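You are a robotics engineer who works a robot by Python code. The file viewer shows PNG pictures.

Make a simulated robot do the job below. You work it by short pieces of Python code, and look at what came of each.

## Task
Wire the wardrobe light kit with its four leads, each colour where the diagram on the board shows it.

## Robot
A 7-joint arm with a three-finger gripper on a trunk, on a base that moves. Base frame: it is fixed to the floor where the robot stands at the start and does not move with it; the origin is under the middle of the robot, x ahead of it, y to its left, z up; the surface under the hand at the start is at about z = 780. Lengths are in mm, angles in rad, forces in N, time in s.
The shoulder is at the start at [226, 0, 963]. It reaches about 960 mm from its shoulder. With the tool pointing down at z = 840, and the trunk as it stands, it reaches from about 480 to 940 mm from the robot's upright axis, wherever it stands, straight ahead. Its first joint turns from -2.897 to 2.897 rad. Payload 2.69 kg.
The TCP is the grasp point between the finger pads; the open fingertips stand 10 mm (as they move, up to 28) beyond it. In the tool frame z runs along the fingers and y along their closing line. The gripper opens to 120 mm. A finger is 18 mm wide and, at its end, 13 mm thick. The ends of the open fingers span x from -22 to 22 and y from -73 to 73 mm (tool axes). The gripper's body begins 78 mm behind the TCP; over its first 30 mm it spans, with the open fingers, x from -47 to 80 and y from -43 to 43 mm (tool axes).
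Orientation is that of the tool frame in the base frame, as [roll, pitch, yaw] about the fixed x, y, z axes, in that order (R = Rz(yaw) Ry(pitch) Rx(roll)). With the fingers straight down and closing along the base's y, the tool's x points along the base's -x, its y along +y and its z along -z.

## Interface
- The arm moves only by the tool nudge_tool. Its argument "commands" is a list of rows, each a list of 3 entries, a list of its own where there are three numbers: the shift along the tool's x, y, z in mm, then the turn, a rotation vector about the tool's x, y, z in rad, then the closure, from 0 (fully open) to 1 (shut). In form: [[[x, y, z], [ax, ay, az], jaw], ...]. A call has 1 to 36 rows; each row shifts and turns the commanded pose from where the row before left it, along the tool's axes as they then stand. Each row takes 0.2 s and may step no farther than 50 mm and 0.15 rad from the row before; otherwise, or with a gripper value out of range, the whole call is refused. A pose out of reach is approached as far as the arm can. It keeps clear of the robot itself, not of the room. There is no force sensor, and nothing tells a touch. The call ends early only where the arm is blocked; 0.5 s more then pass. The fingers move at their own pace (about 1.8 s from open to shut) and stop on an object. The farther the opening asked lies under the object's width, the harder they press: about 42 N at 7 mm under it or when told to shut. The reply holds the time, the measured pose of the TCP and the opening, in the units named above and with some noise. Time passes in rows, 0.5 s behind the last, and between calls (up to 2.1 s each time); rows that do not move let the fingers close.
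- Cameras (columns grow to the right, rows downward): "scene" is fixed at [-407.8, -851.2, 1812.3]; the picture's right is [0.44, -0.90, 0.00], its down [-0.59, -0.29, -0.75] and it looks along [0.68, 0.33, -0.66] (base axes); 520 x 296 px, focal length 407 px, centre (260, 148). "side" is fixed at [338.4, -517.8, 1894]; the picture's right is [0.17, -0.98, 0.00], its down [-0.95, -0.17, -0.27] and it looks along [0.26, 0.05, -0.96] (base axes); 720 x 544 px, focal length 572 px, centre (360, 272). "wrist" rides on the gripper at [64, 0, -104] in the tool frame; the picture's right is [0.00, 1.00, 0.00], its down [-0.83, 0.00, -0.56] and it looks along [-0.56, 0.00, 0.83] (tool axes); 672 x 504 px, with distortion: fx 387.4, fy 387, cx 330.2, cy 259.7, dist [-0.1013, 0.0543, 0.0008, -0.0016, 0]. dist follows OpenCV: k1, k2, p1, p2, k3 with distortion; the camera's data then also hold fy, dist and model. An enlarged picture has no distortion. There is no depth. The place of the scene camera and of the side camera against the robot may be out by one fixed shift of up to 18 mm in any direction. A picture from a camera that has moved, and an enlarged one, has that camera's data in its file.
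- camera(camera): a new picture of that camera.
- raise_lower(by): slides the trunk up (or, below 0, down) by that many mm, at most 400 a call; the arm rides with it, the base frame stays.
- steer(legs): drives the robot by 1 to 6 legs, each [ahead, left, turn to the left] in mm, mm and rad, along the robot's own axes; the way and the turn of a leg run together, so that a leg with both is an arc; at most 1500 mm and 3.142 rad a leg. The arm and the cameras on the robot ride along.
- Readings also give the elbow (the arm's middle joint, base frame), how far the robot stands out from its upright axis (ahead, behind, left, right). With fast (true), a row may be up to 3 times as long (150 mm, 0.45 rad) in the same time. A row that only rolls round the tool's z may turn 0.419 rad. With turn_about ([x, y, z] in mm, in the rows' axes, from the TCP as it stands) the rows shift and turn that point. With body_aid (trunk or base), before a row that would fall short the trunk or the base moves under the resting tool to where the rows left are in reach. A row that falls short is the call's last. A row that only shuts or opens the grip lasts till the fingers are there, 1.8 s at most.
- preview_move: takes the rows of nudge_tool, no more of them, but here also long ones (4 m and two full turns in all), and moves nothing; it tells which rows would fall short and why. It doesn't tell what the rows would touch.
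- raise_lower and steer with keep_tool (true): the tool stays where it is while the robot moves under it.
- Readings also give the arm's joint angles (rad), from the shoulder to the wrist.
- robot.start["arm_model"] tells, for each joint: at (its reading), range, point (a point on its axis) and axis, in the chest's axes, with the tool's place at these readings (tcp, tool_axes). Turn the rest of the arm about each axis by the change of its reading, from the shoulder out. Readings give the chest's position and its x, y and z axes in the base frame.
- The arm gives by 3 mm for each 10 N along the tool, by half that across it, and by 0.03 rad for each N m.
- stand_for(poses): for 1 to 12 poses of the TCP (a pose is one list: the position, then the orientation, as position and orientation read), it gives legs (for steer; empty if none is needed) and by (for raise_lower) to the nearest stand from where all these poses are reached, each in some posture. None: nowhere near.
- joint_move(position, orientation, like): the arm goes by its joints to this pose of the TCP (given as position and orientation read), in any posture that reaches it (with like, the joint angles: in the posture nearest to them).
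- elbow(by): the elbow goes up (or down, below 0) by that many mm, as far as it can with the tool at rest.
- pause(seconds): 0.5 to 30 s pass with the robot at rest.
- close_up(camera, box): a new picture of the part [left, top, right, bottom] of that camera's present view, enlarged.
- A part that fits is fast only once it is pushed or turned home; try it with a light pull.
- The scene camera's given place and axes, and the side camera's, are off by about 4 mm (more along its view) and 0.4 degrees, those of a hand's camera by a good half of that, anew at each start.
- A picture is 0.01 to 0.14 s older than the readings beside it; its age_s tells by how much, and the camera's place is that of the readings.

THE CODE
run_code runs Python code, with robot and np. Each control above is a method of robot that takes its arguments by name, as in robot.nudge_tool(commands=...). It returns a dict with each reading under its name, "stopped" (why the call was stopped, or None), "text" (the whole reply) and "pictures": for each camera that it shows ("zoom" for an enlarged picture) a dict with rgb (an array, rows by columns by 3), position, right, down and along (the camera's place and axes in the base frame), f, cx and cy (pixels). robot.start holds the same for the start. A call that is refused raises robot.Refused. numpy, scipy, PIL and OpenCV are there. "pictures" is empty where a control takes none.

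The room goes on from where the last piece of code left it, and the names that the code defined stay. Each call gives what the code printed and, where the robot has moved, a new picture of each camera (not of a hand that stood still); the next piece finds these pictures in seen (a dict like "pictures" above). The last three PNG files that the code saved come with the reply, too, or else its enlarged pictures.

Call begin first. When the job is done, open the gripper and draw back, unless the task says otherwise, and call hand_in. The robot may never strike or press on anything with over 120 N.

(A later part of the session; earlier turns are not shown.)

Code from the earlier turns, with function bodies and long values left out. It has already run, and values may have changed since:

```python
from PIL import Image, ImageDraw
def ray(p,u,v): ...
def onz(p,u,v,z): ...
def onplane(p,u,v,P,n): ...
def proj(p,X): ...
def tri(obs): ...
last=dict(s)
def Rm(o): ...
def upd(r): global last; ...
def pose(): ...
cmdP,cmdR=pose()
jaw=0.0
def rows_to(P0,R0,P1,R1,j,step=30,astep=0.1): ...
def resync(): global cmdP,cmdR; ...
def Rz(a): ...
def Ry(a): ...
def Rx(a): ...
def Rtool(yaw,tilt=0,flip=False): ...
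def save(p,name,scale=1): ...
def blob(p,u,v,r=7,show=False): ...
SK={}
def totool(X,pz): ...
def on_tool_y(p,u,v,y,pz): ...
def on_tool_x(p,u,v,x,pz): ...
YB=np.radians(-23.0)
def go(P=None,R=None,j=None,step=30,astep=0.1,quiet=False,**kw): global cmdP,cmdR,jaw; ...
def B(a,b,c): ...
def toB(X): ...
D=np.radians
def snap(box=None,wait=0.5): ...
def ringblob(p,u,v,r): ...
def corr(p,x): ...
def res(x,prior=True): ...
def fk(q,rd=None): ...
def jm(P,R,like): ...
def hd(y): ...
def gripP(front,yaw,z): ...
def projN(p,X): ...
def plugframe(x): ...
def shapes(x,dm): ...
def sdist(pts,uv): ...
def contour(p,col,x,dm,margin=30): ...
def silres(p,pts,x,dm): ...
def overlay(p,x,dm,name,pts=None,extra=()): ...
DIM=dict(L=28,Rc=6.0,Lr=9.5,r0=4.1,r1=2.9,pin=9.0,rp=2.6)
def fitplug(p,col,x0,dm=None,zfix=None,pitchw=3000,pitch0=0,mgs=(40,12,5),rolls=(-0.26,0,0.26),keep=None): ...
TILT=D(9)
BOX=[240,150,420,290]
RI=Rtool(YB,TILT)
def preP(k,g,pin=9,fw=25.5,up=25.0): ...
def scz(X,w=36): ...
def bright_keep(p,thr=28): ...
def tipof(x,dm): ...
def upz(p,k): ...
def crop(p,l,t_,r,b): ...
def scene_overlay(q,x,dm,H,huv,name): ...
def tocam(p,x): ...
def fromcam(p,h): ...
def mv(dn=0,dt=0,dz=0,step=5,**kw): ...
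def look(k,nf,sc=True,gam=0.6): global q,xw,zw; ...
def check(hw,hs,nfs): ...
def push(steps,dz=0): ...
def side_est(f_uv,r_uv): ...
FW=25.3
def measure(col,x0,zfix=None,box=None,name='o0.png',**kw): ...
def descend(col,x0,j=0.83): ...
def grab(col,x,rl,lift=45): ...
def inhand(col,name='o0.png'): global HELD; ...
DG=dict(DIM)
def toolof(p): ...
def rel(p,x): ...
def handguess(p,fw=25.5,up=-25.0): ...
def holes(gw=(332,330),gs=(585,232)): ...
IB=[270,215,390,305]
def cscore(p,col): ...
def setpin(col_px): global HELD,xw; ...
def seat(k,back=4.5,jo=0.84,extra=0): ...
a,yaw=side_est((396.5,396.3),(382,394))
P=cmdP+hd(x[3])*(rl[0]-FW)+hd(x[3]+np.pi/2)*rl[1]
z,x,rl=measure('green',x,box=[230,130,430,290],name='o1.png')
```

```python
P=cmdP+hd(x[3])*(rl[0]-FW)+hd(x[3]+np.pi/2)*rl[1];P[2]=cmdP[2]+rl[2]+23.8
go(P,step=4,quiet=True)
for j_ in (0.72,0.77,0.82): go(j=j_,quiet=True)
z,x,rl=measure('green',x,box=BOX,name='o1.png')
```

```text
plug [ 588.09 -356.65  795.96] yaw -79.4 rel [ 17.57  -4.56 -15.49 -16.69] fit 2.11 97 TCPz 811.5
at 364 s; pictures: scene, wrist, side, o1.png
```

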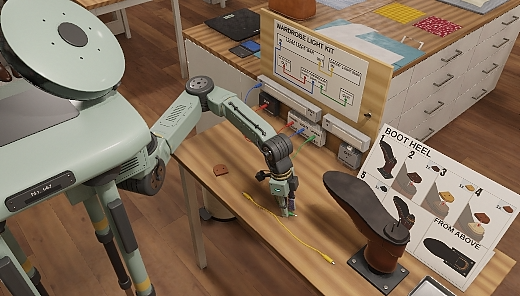

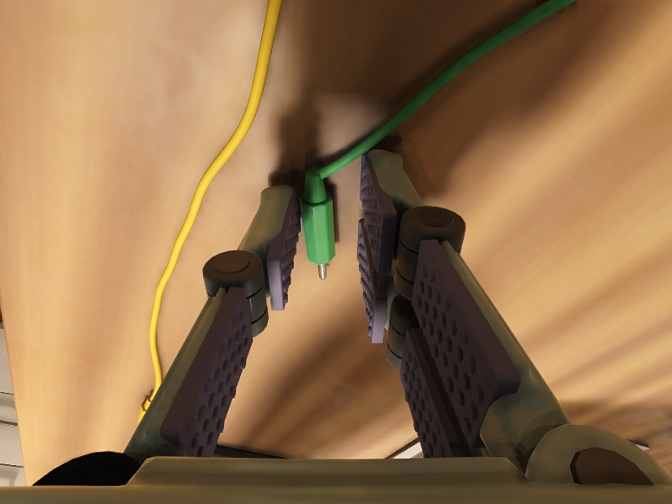

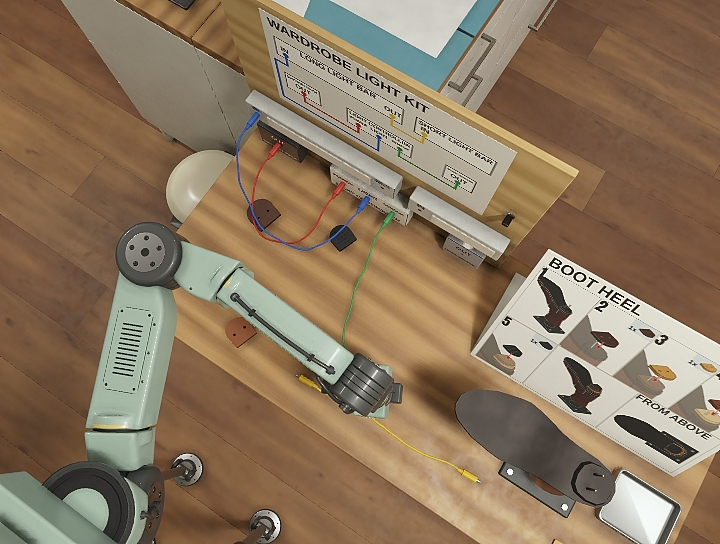

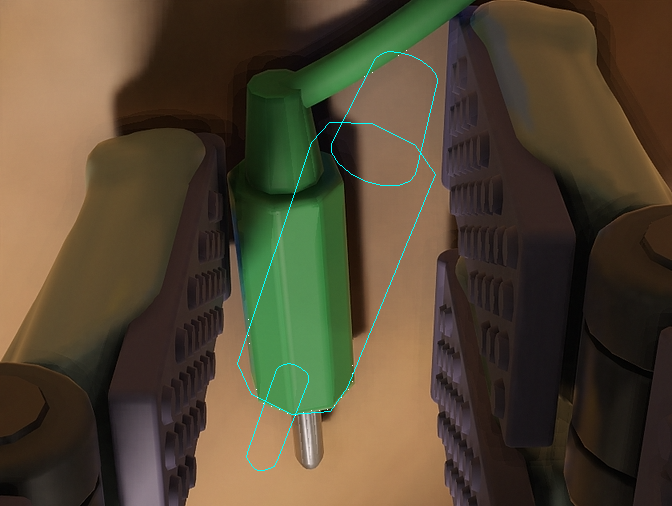

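```python
for j_ in (0.86,0.95): go(j=j_,quiet=True)
z,x=inhand('green','a.png')
```

```text
in hand [ 30.9   -0.53 -30.59  -0.36] 0.9 218 open 11.9
at 365 s; pictures: scene, wrist, side, a.png
```

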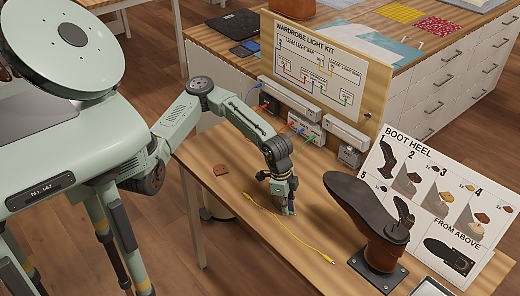

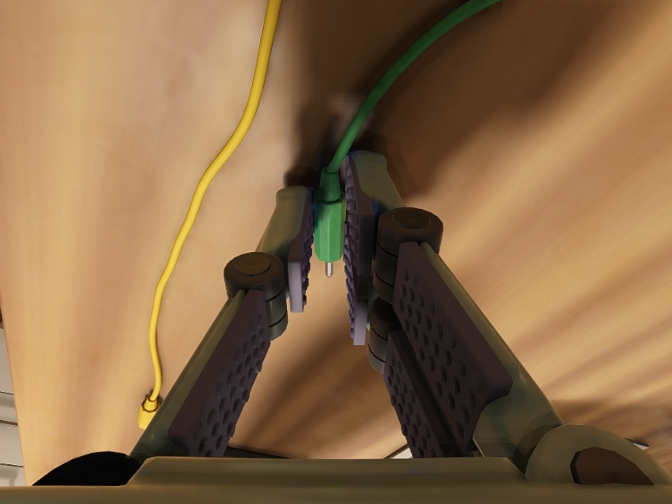

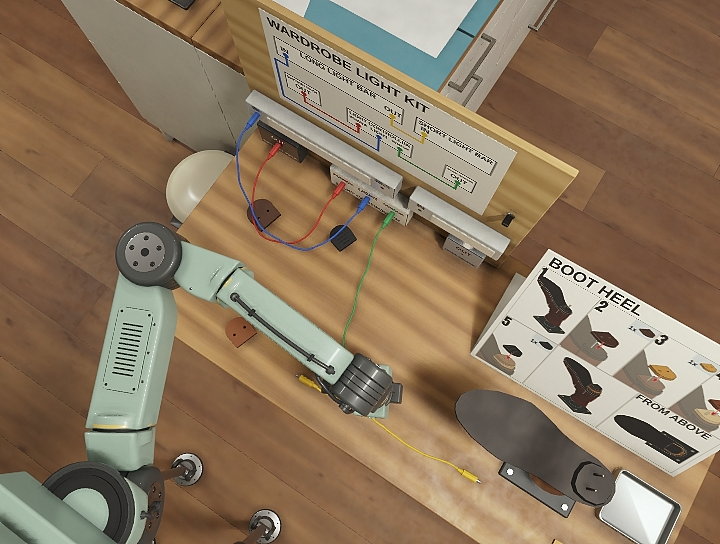

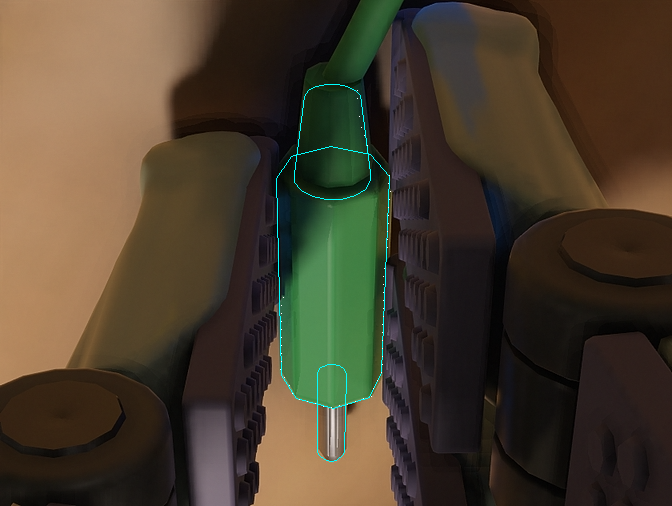

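```python
go(cmdP+[0,0,45],step=12,quiet=True)
go(B(680,-320,865),Rtool(YB-D(30),TILT),step=12)
z,x=inhand('green','a.png')
go(B(780,-322,860),RI,step=12)
go(preP('door',16,pin=14),Rtool(YB+D(0.3),TILT),step=10)
z,x=inhand('green','h.png')
IB=[270,225,390,315]
look('door',894)
```

```text
at [ 500.3 -559.8  862.1] err [-0.61  0.46 -2.9 ] rot err [ 4.59 -1.   -9.01] open 11.9
in hand [ 25.22  -0.76 -24.89  -1.45] 1.45 159 open 11.9
at [ 589.7 -601.5  858.2] err [-2.48 -0.33 -1.8 ] rot err [ 6.17  2.89 -4.46] open 11.9
at [ 642.6 -626.8  853.7] err [-3.39 -2.09 -0.81] rot err [  6.16   2.9  -11.7 ] open 11.9
in hand [ 25.64  -0.59 -25.3   -0.74] 0.9 178 open 11.9
TCP [ 836.44 -325.67  853.8 ] cmd [ 838.73 -322.64  854.51] tip [ 875.49 -325.46  825.86] yaw,pitch [-0.88  0.01] open 11.9
axis meets face at px [323.53 450.01] gap 18.51212242670033
at 374 s; pictures: scene, wrist, side, h.png, o0.png, o1.png
```

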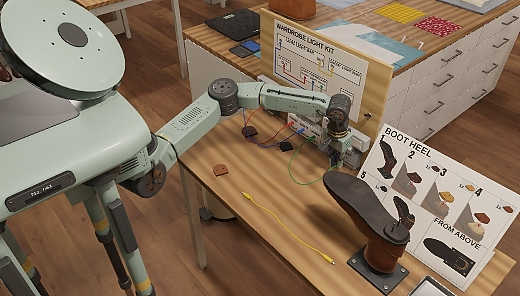

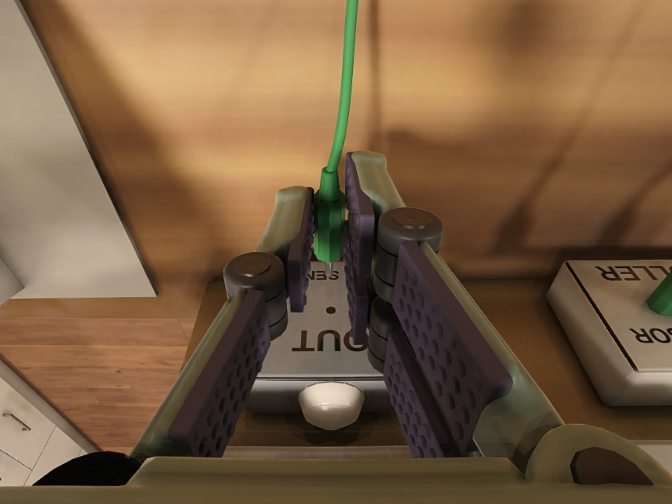

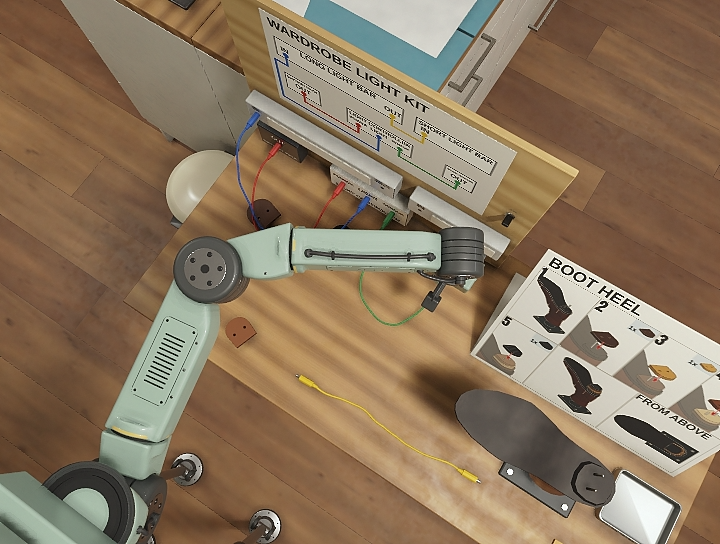

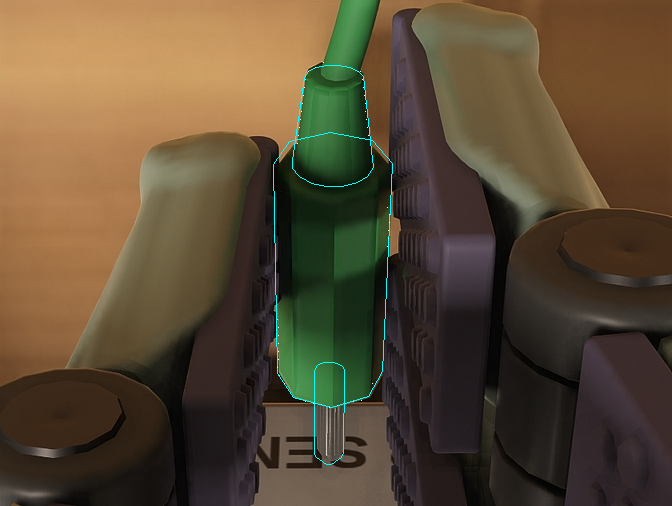

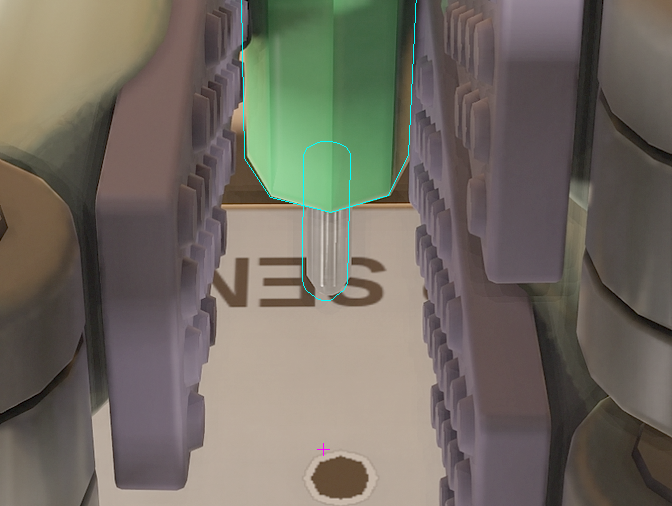

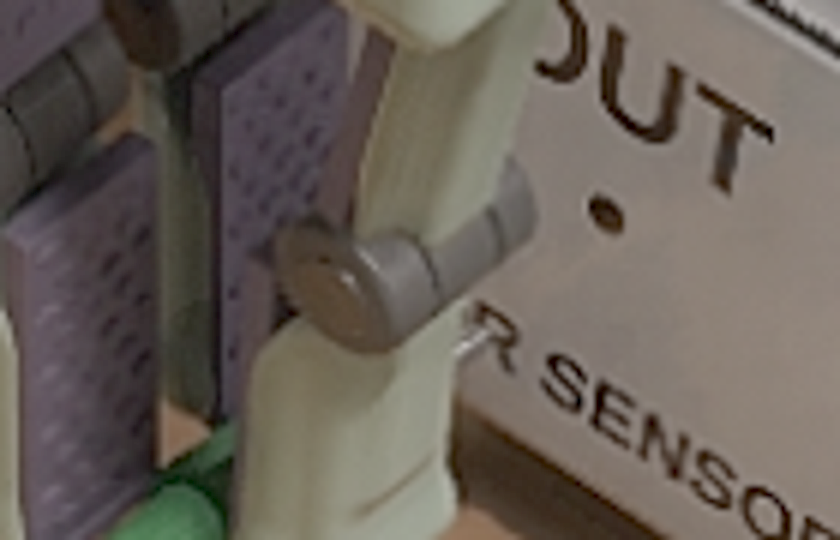

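```python
setpin(328.5)
hw,hs=holes((340,460),(606,214));check(hw,hs,(893.5,895))
```

```text
[ 25.63  -0.57 -25.3    0.  ]
[340.47 478.16] [  16   41   57   43 1835]
[606.35 214.51] [ 21  21  34  35 841]
893.5 hole [ 893.5  -324.35  829.33] hole-tip [18.01  0.9   3.47]
895 hole [ 895.   -324.35  828.07] hole-tip [19.51  0.9   2.21]
at 374 s; pictures: s0.png, s1.png
```

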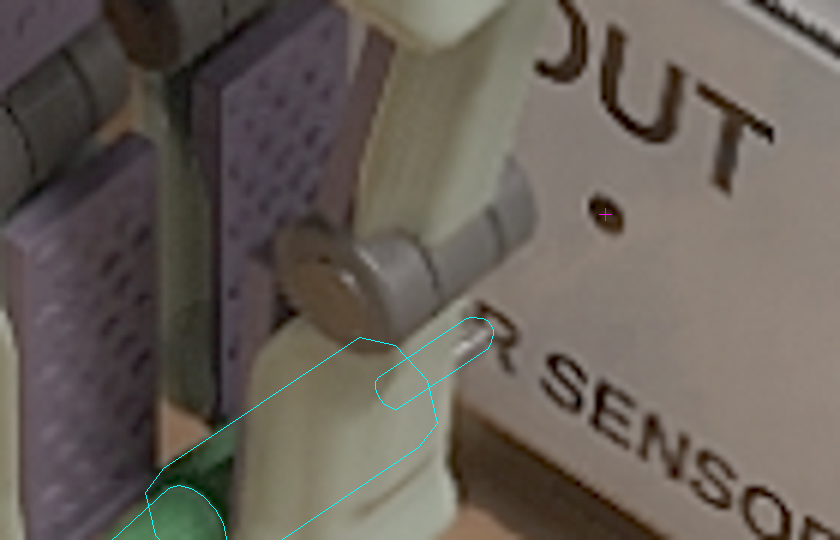

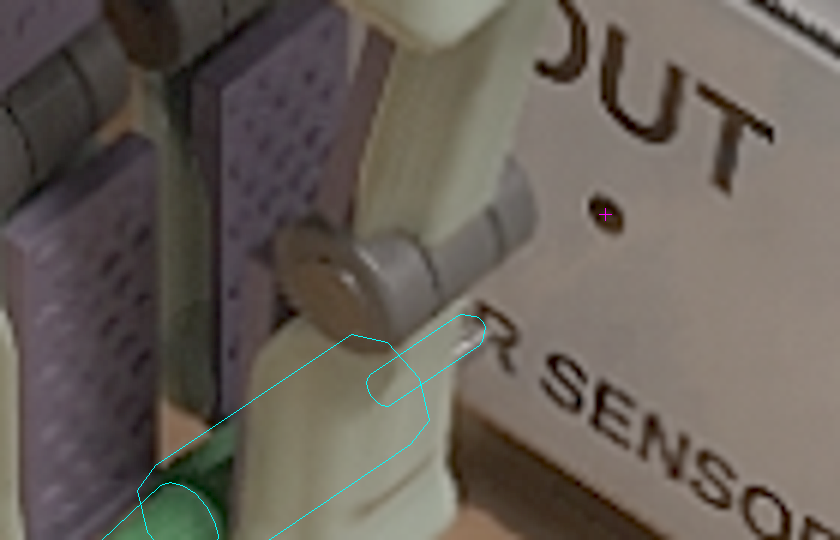

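```python
mv(13.5,0.9,3.8)
look('door',893.5)
hw,hs=holes((332,325),(606,214));check(hw,hs,(893.5,))
```

```text
TCP [ 849.79 -323.58  856.5 ] cmd [ 852.23 -321.74  858.31] tip [ 889.06 -322.9   829.02] yaw,pitch [-0.12  0.03] open 11.9
axis meets face at px [328.73 332.56] gap 4.441110569926423
[317.36 334.14] [   0   33   59   41 1821]
[606.33 214.65] [ 21  21  34  36 839]
893.5 hole [ 893.5  -323.8   829.19] hole-tip [ 4.44 -0.9   0.17]
at 376 s; pictures: scene, wrist, side, o0.png, o1.png, s0.png
```

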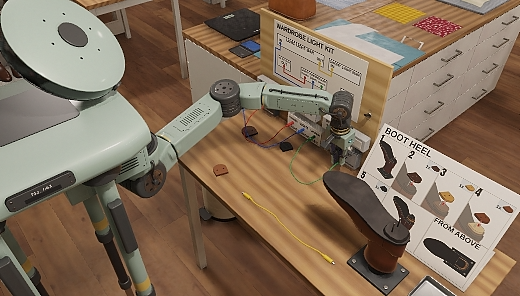

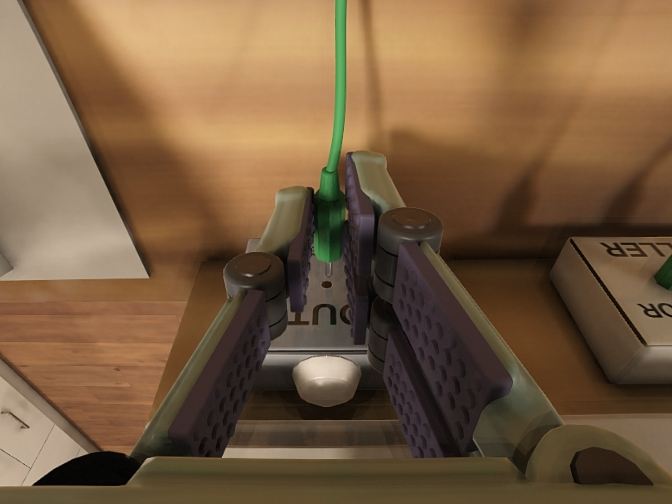

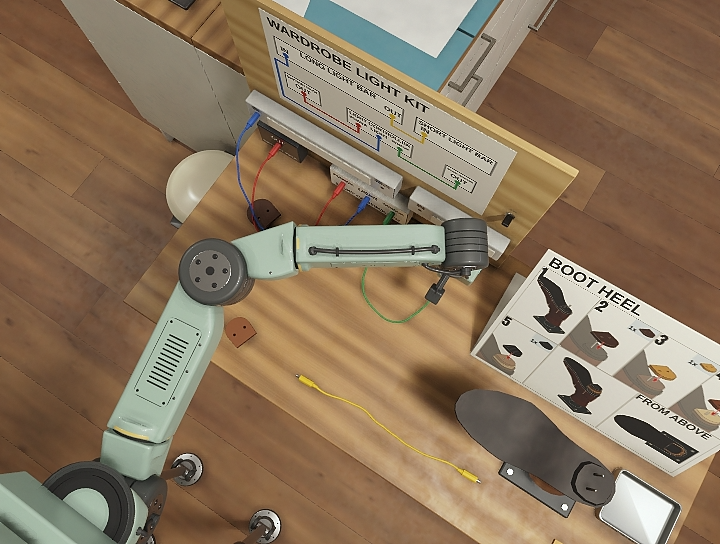

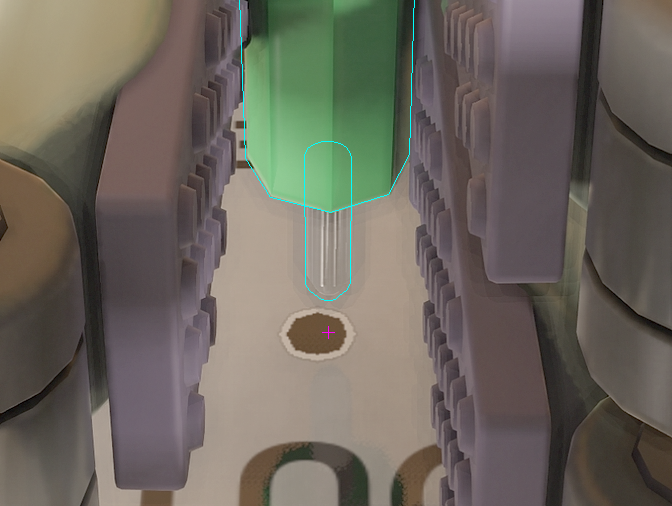

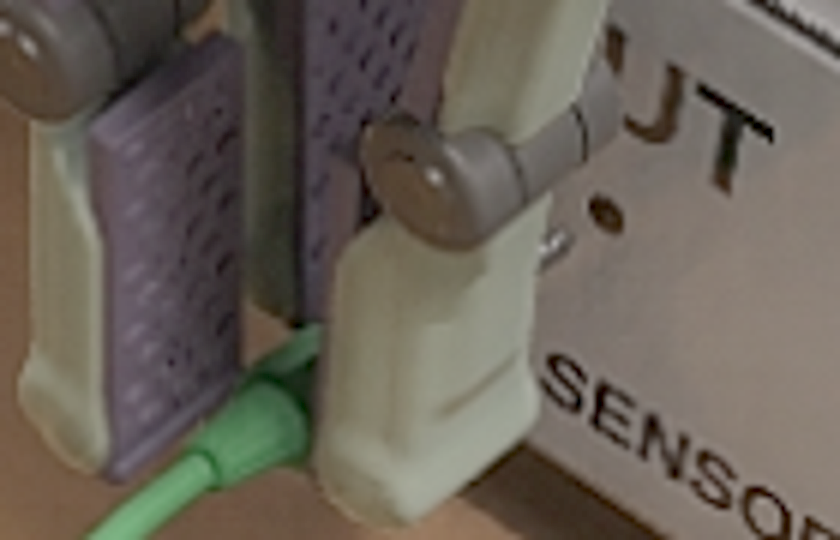

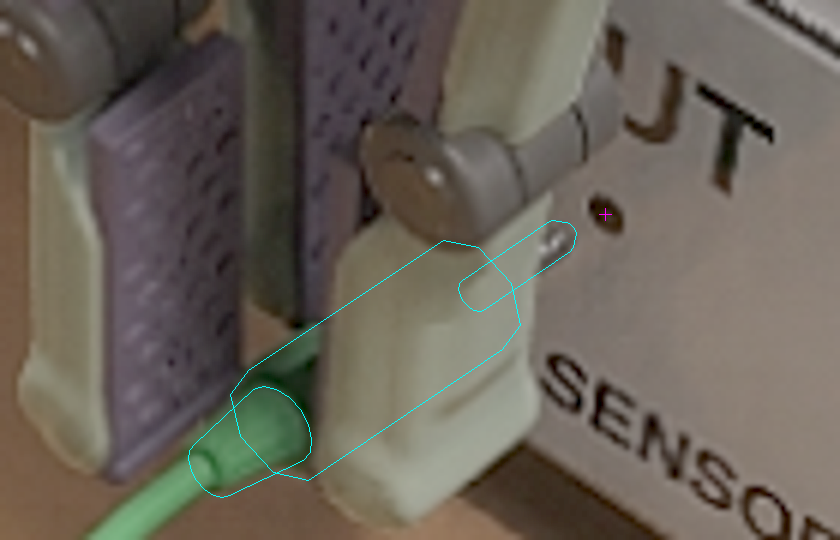

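```python
mv(3,-0.8,0)
look('door',893.5)
```

```text
TCP [ 852.77 -323.19  855.2 ] cmd [ 855.23 -322.54  858.31] tip [ 892.76 -323.83  828.91] yaw,pitch [-0.06  0.13] open 11.9
axis meets face at px [328.42 299.53] gap 0.7419494017855186
at 377 s; pictures: scene, wrist, side, o0.png, o1.png
```

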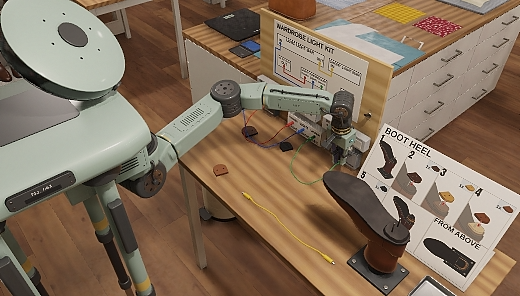

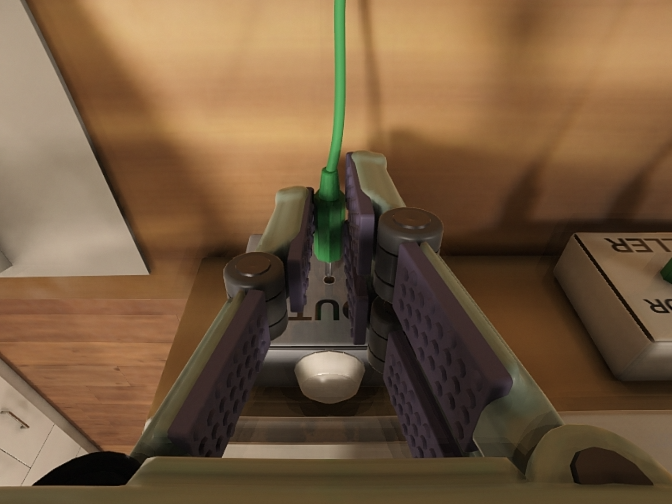

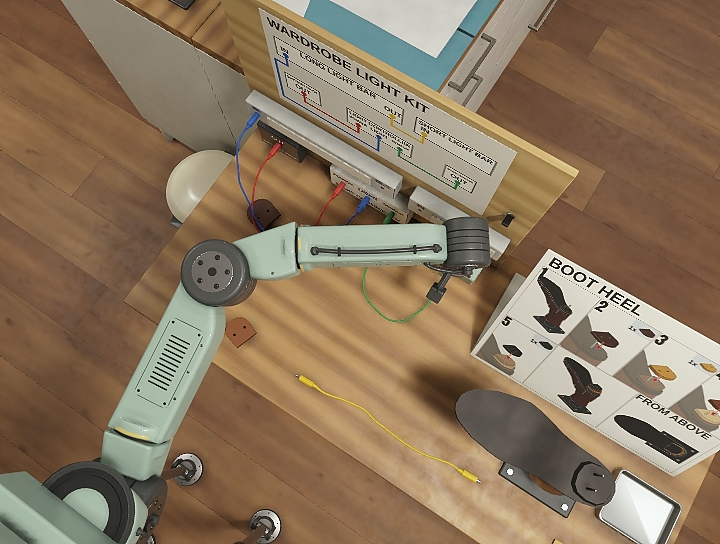

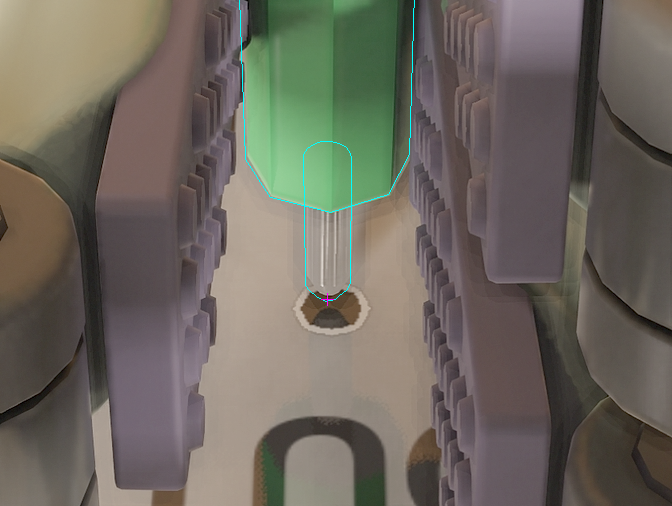

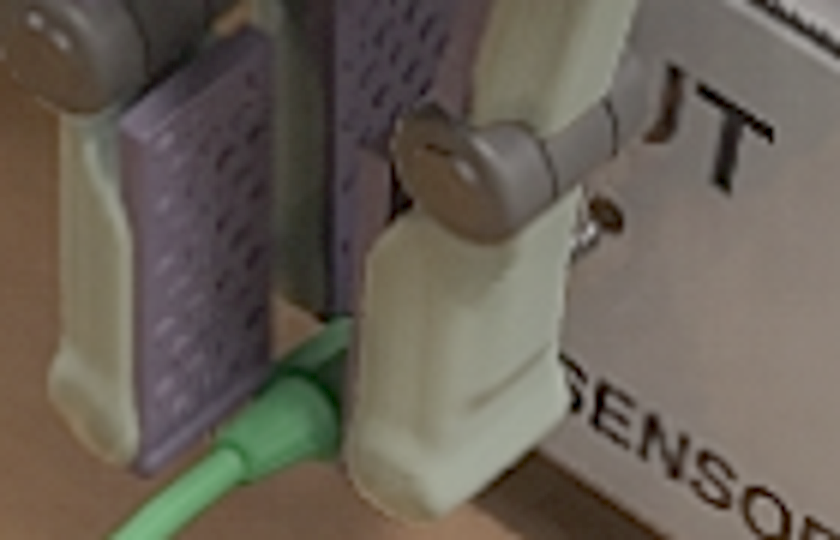

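```python
mv(1,0.2,0.5);mv(3,0,0)
look('door',893.5,sc=False)
```

```text
TCP [ 856.31 -322.56  856.9 ] cmd [ 859.23 -322.34  858.81] tip [ 896.95 -324.03  831.19] yaw,pitch [-0.08  0.11] open 11.9
axis meets face at px [328.54 260.84] gap -3.4525091123682614
at 378 s; pictures: scene, wrist, side, o0.png
```

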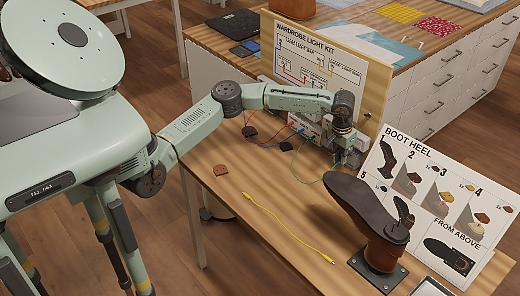

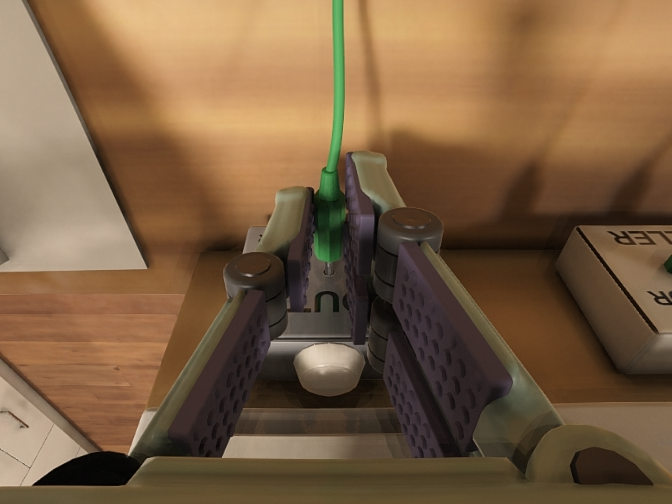

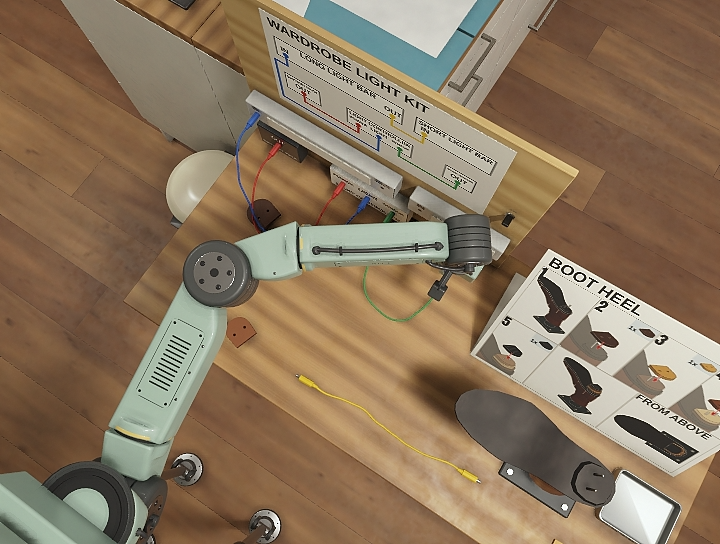

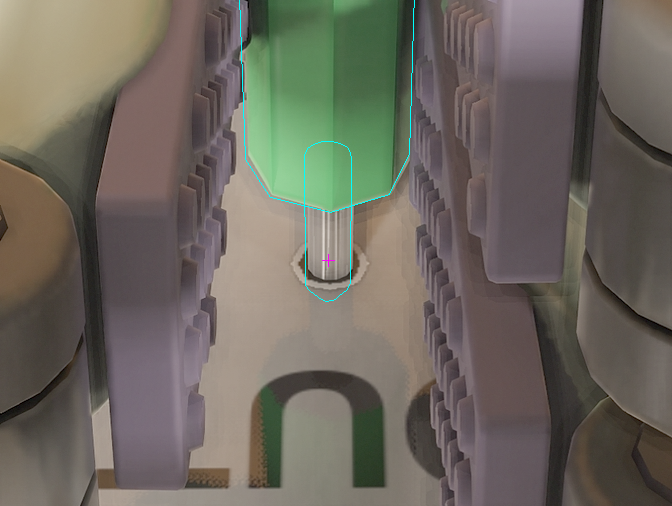

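```python
push([2.5,2.5,2.5,2.5,2],-0.05);za=snap(IB);save(za,'a.png')
```

```text
cmd [ 861.73 -322.34  858.76] at [ 859.69 -323.62  857.2 ] lag [2.04 1.28 1.56] rot [ 3.55  6.08 -9.85] 11.9
cmd [ 864.23 -322.34  858.71] at [ 860.54 -323.58  855.7 ] lag [3.69 1.24 3.01] rot [  3.55   4.08 -10.85] 11.9
cmd [ 866.73 -322.34  858.66] at [ 863.53 -325.25  856.4 ] lag [3.2  2.91 2.26] rot [  3.56   8.07 -12.86] 11.9
cmd [ 869.23 -322.34  858.61] at [ 864.21 -323.    856.6 ] lag [5.02 0.67 2.01] rot [  2.57  12.08 -12.01] 11.9
cmd [ 871.23 -322.34  858.56] at [ 866.34 -324.71  856.7 ] lag [4.89 2.37 1.86] rot [  5.54  15.08 -10.57] 11.9
at 383 s; pictures: scene, wrist, side, a.png
```

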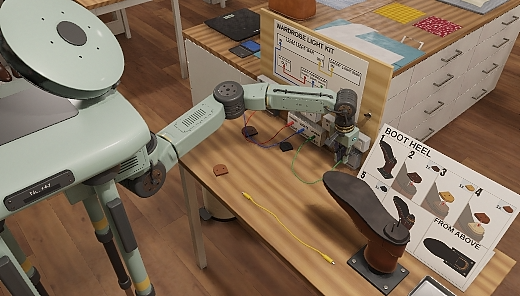

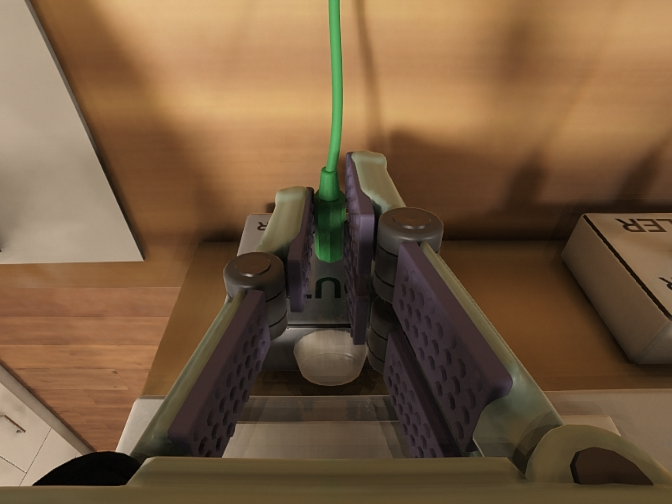

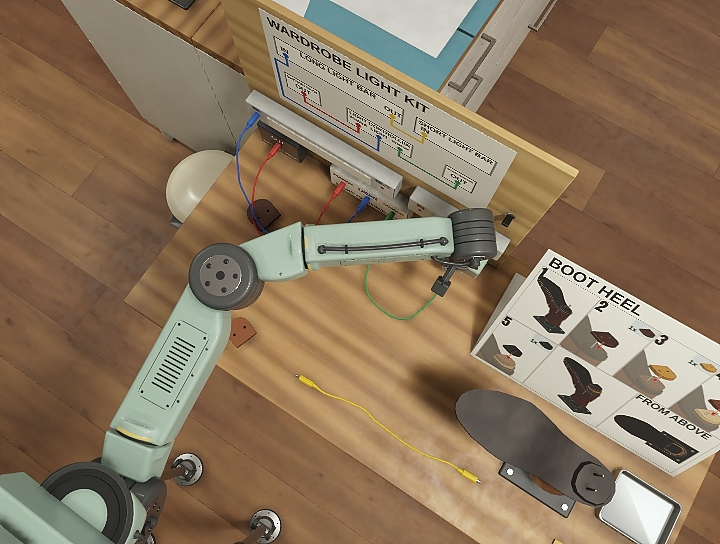

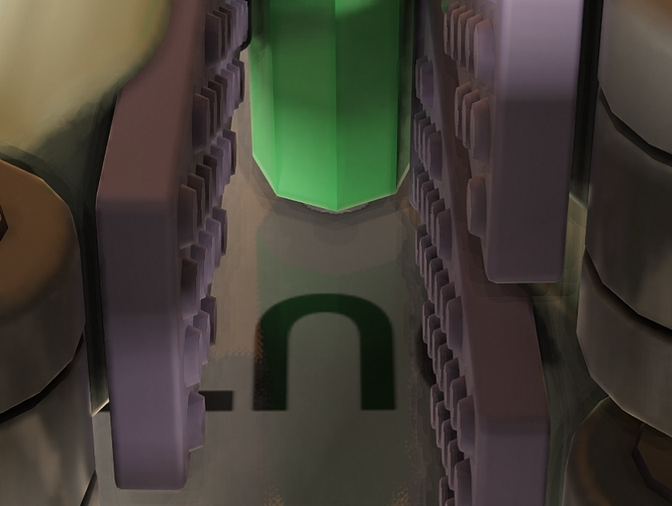

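```python
IB=[270,215,390,305]
seat('door',back=7,extra=3.2)
```

```text
regripped 12.0
cmd [ 862.54 -323.52  858.06] at [ 857.96 -326.2   856.3 ] lag [4.58 2.68 1.76] rot [ 8.48 10.09 -7.1 ] 12.0
cmd [ 865.54 -323.52  858.06] at [ 861.25 -324.48  856.9 ] lag [4.29 0.96 1.16] rot [ 8.48 13.09 -6.11] 12.0
cmd [ 868.04 -323.52  858.06] at [ 862.35 -325.53  855.4 ] lag [5.69 2.01 2.66] rot [ 9.46 17.09 -5.98] 12.0
cmd [ 870.04 -323.52  858.06] at [ 864.57 -324.37  856.8 ] lag [5.47 0.85 1.26] rot [ 8.47 19.09 -6.14] 11.9
cmd [ 865.04 -323.52  858.06] at [ 864.58 -324.15  856.7 ] lag [0.46 0.63 1.36] rot [ 7.49  4.09 -5.23] 11.9
cmd [ 861.54 -323.52  858.06] at [ 864.51 -322.44  855.4 ] lag [-2.97 -1.08  2.66] rot [ 6.53 -5.9  -3.35] 11.9
cmd [ 865.54 -323.52  858.06] at [ 864.77 -322.55  855.8 ] lag [ 0.77 -0.98  2.26] rot [ 9.46  6.11 -1.93] 11.9
cmd [ 869.04 -323.52  858.06] at [ 863.37 -324.88  857.6 ] lag [5.67 1.36 0.46] rot [ 9.45 13.1  -3.96] 11.9
at 399 s; pictures: scene, wrist, side, seat.png
```

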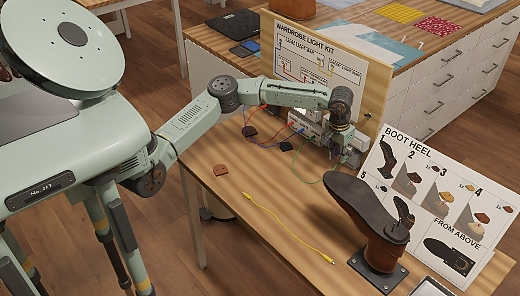

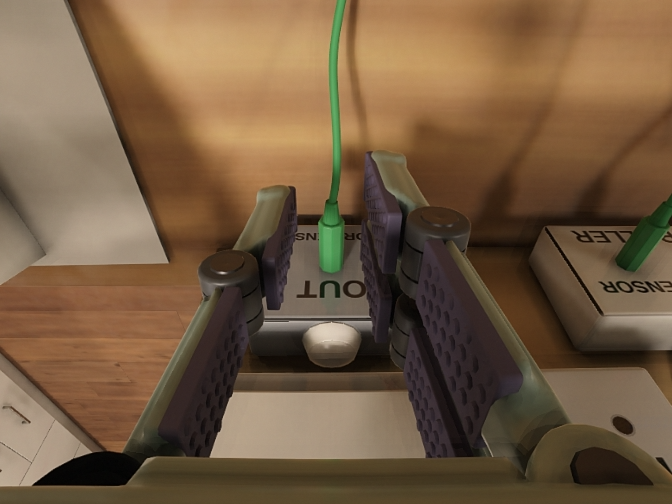

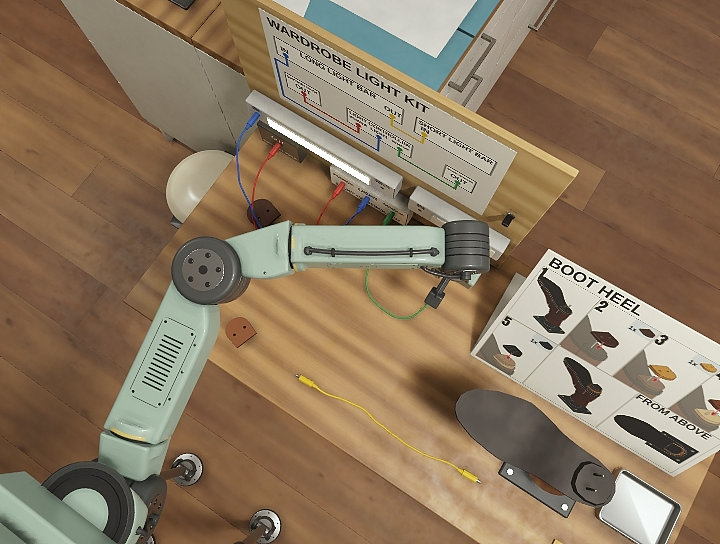

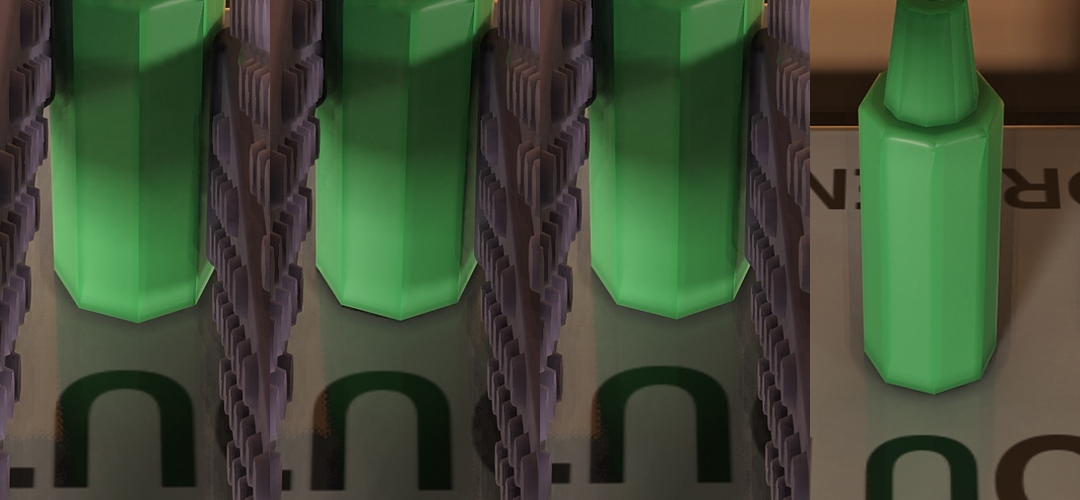

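```python
dm=DIM
a,yaw=side_est((298.5,377.5),(312,385)); print(toB(a),np.degrees(yaw-YB))
go(B(760,-280,950),RI,j=0.72)
go(B(600,-210,930),RI);print(last['joint angles'])
r1=rows_to(cmdP,cmdR,gripP(a.copy(),yaw,900),Rtool(yaw,TILT),jaw)
r2=rows_to(gripP(a.copy(),yaw,900),Rtool(yaw,TILT),gripP(a.copy(),yaw,811),Rtool(yaw,TILT),jaw)
print(robot.preview_move(commands=r1+r2)['text'])
sw=robot.close_up(camera='side',box=[460,180,560,255])
```

```text
[ 526.66 -191.02  786.  ] 94.65225042599154
at [ 588.9 -555.6  949.4] err [-1.28 -0.9  -0.6 ] rot err [ 4.36  3.66 -7.77] open 33.2
at [ 469.1 -425.9  929.2] err [-1.15  1.84 -0.8 ] rot err [  3.8   -2.64 -10.45] open 33.2
[-0.902, 1.922, 1.255, 2.241, -1.883, -1.56, -1.395]
would fall short: row 17, 19, 20 (row 17: joint 2, 7 at its end (1 is at the shoulder); short by 5.0 mm and 0.087 rad; another posture of the arm reaches the last pose; with body_aid the robot looks for a place from which the rows are in reach)
at 402 s; pictures: scene, wrist, side, 747_zoom.png
```

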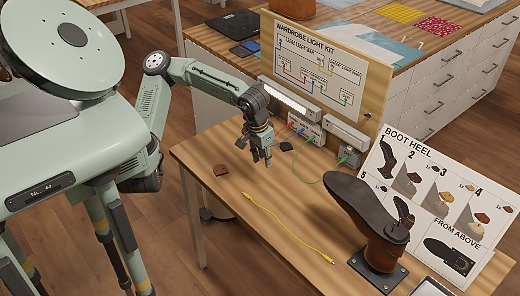

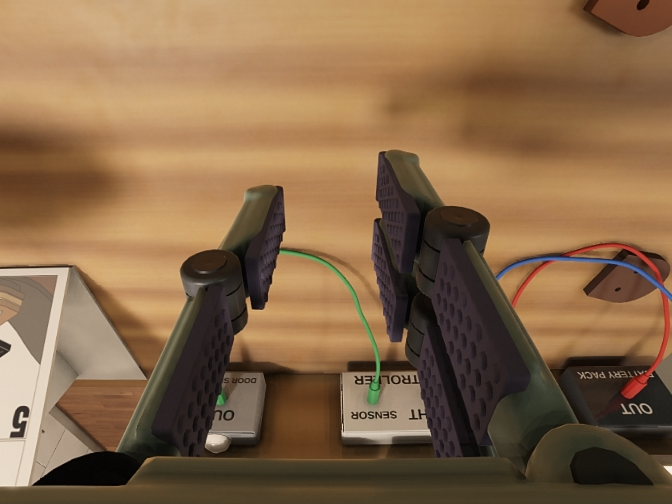

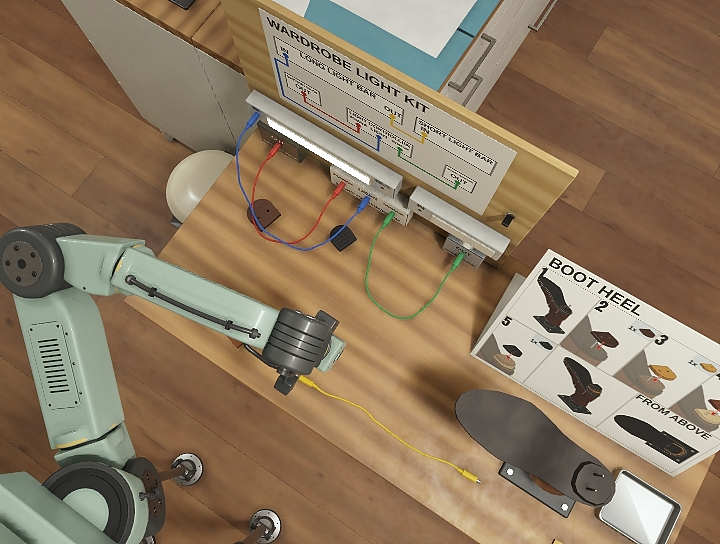

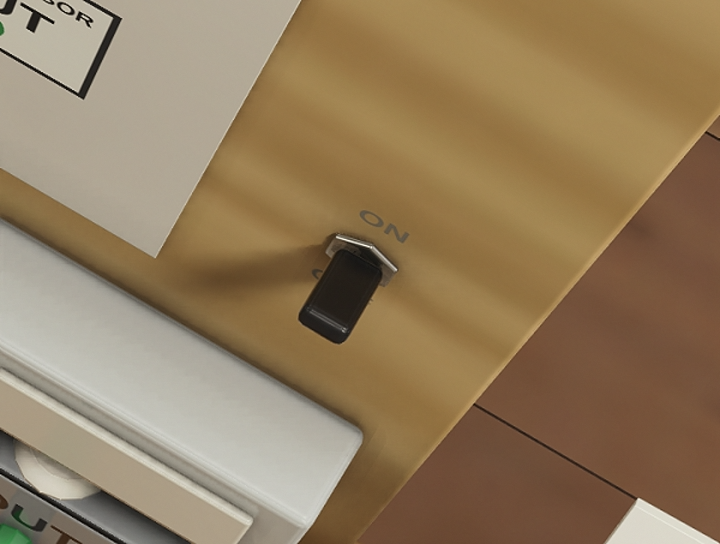

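```python
go(B(640,-70,940),RI)
r=upd(robot.steer(legs=[[-30,-150,0]]));print(r['text']);upd(robot.pause(seconds=0.5));resync()
r1=rows_to(cmdP,cmdR,gripP(a.copy(),yaw,890),Rtool(yaw,TILT),jaw)
r2=rows_to(gripP(a.copy(),yaw,890),Rtool(yaw,TILT),gripP(a.copy(),yaw,811),Rtool(yaw,TILT),jaw)
print(robot.preview_move(commands=r1+r2)['text'])
```

```text
at [ 561.7 -314.4  939.6] err [-0.07  0.1  -0.4 ] rot err [ 1.75  2.6  -7.08] open 33.2
STOPPED stopped in leg 1: the robot was blocked (the scanner: something stands in the base's way); the commanded pose is now the measured one
t: 409.2
position: [492.5, -415.8, 939.2]
orientation: [3.137, 0.153, 2.731]
opening: 33.2
joint angles: [-1.216, 1.805, 1.215, 2.149, -1.833, -1.648, -0.986]
elbow: [368.5, -56.7, 1102.1]
trunk travel left (down, up): [-583.0, 30.0]
robot x, y, heading: [-100.0, -198.5, -0.407]
stands out: [663.0, 306.0, 383.0, 306.0]
chest position: [15.4, -247.6, 1006.3]
chest axes: [[0.9185, -0.3953, 0.0], [0.3953, 0.9185, 0.0], [0.0, 0.0, 1.0]]
stopped in leg 1: the robot was blocked (the scanner: something stands in the base's way); the commanded pose is now the measured one
every row is in reach
at 410 s; pictures: scene, wrist, side
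```

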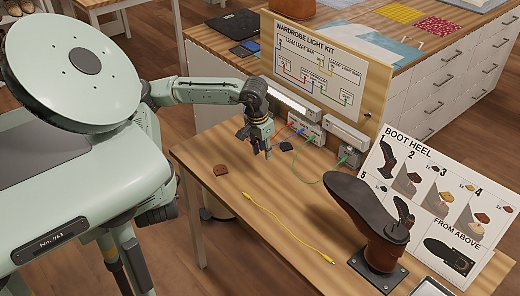

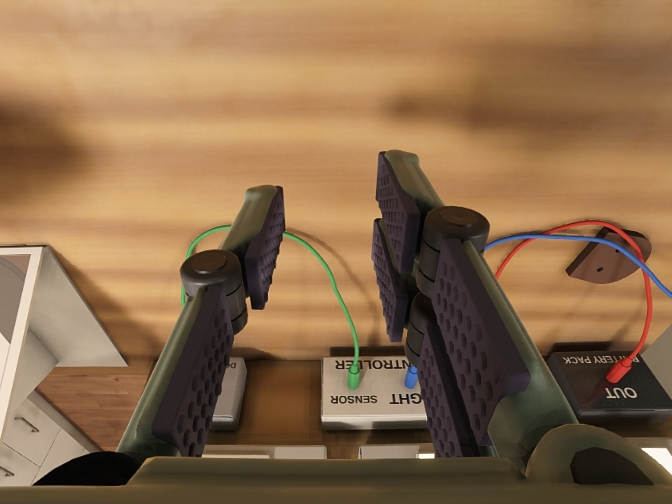

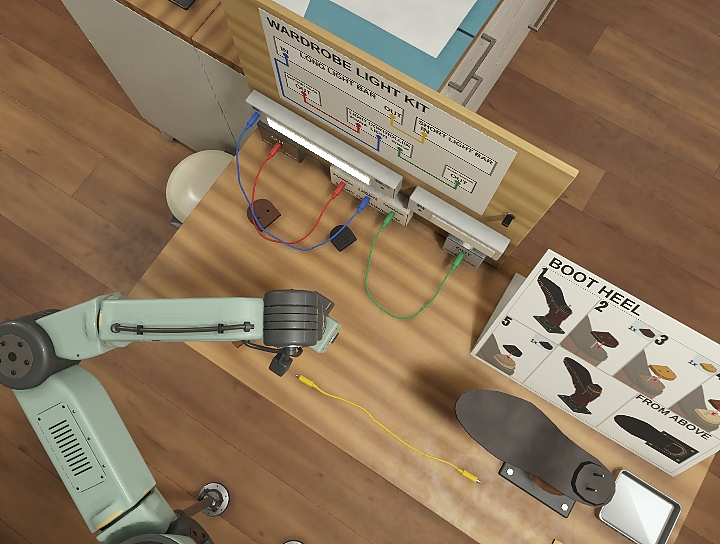

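```python
go(gripP(a.copy(),yaw,890),Rtool(yaw,TILT));print(last['joint angles'])
go(gripP(a.copy(),yaw,855));print(last['joint angles'])
p=snap();im=np.array(p['rgb'],float);uv=proj(p,a-hd(yaw)*12).astype(int);print(uv,im[uv[1],uv[0]-24:uv[0]+24:3])
z,x,rl=measure('yellow',np.array([*a,yaw,0,0]),zfix=786)
```

```text
at [ 402.7 -405.1  890.2] err [0.51 0.53 0.2 ] rot err [ 2.94  2.76 -1.41] open 33.2
[-1.176, 1.95, 1.337, 2.347, -1.958, -1.618, -2.85]
at [ 401.4 -405.1  855.4] err [-0.79  0.53  0.4 ] rot err [ 2.    3.07 -3.41] open 33.2
[-1.161, 1.913, 1.428, 2.381, -1.871, -1.573, -2.875]
[327 169] [[151. 110.  69.]
 [180. 131.  28.]
 [223. 179.  41.]
 [225. 183.  43.]
 [229. 187.  42.]
 [226. 184.  43.]
 [229. 187.  45.]
 [218. 176.  32.]
 [203. 155.  28.]
 [158. 114.  41.]
 [155. 111.  73.]
 [168. 123.  81.]
 [181. 133.  89.]
 [185. 138.  90.]
 [191. 143.  94.]
 [194. 144.  93.]]
plug [ 531.1  -188.49  785.96] yaw 93.6 rel [ 26.37  -5.78 -68.64  -1.01] fit 0.94 332 TCPz 855.2
at 415 s; pictures: scene, wrist, side, o0.png
```

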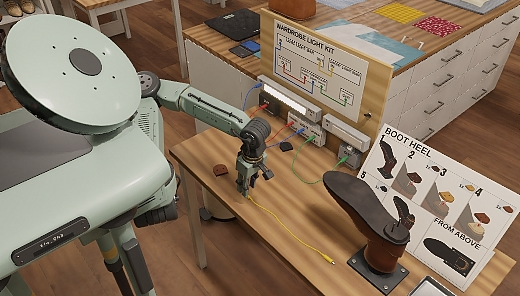

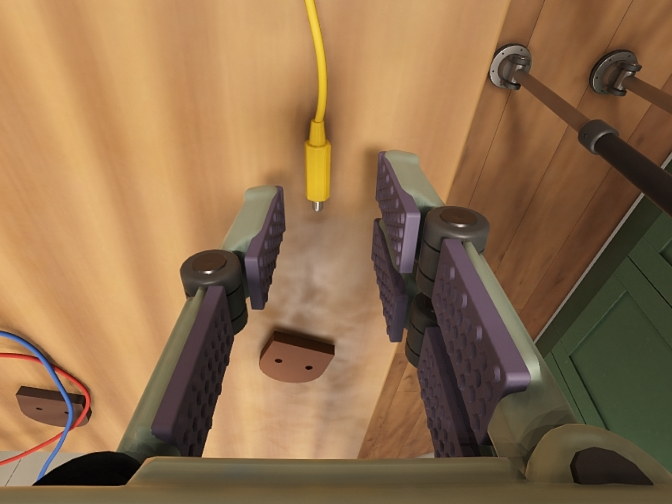

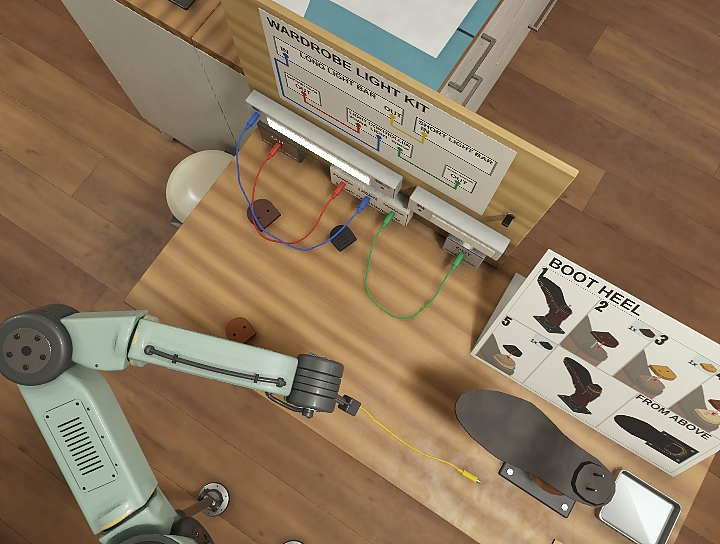

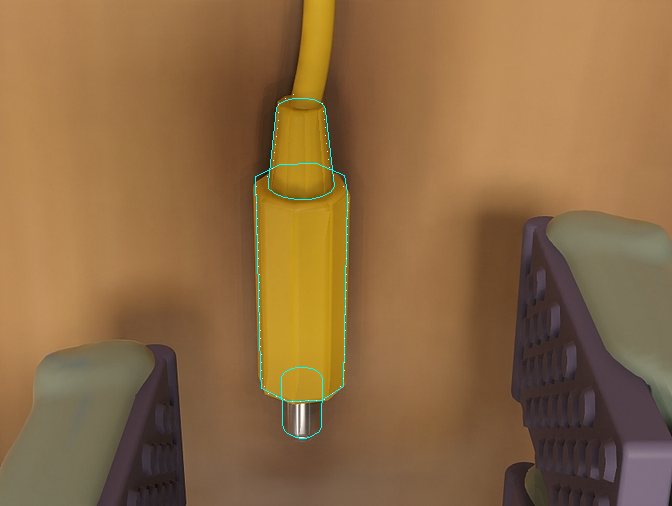

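```python
z,x,rl=descend('yellow',x);print(last['joint angles'])
```

```text
plug [ 531.1  -188.48  785.95] yaw 93.6 rel [ 26.37  -5.77 -68.65  -0.98] fit 0.94 333 TCPz 855.2
plug [ 530.32 -184.86  779.87] yaw 94.1 rel [ 27.19  -1.11 -38.08  -0.18] fit 1.13 351 TCPz 819.1
plug [ 529.7  -188.53  783.31] yaw 93.7 rel [ 23.42   0.39 -26.31   0.17] fit 1.33 366 TCPz 809.5
cmd [ 533.67 -211.77  804.92]
[-1.14, 1.862, 1.562, 2.389, -1.744, -1.511, -2.866]
at 420 s; pictures: scene, wrist, side, o0.png, o1.png
```

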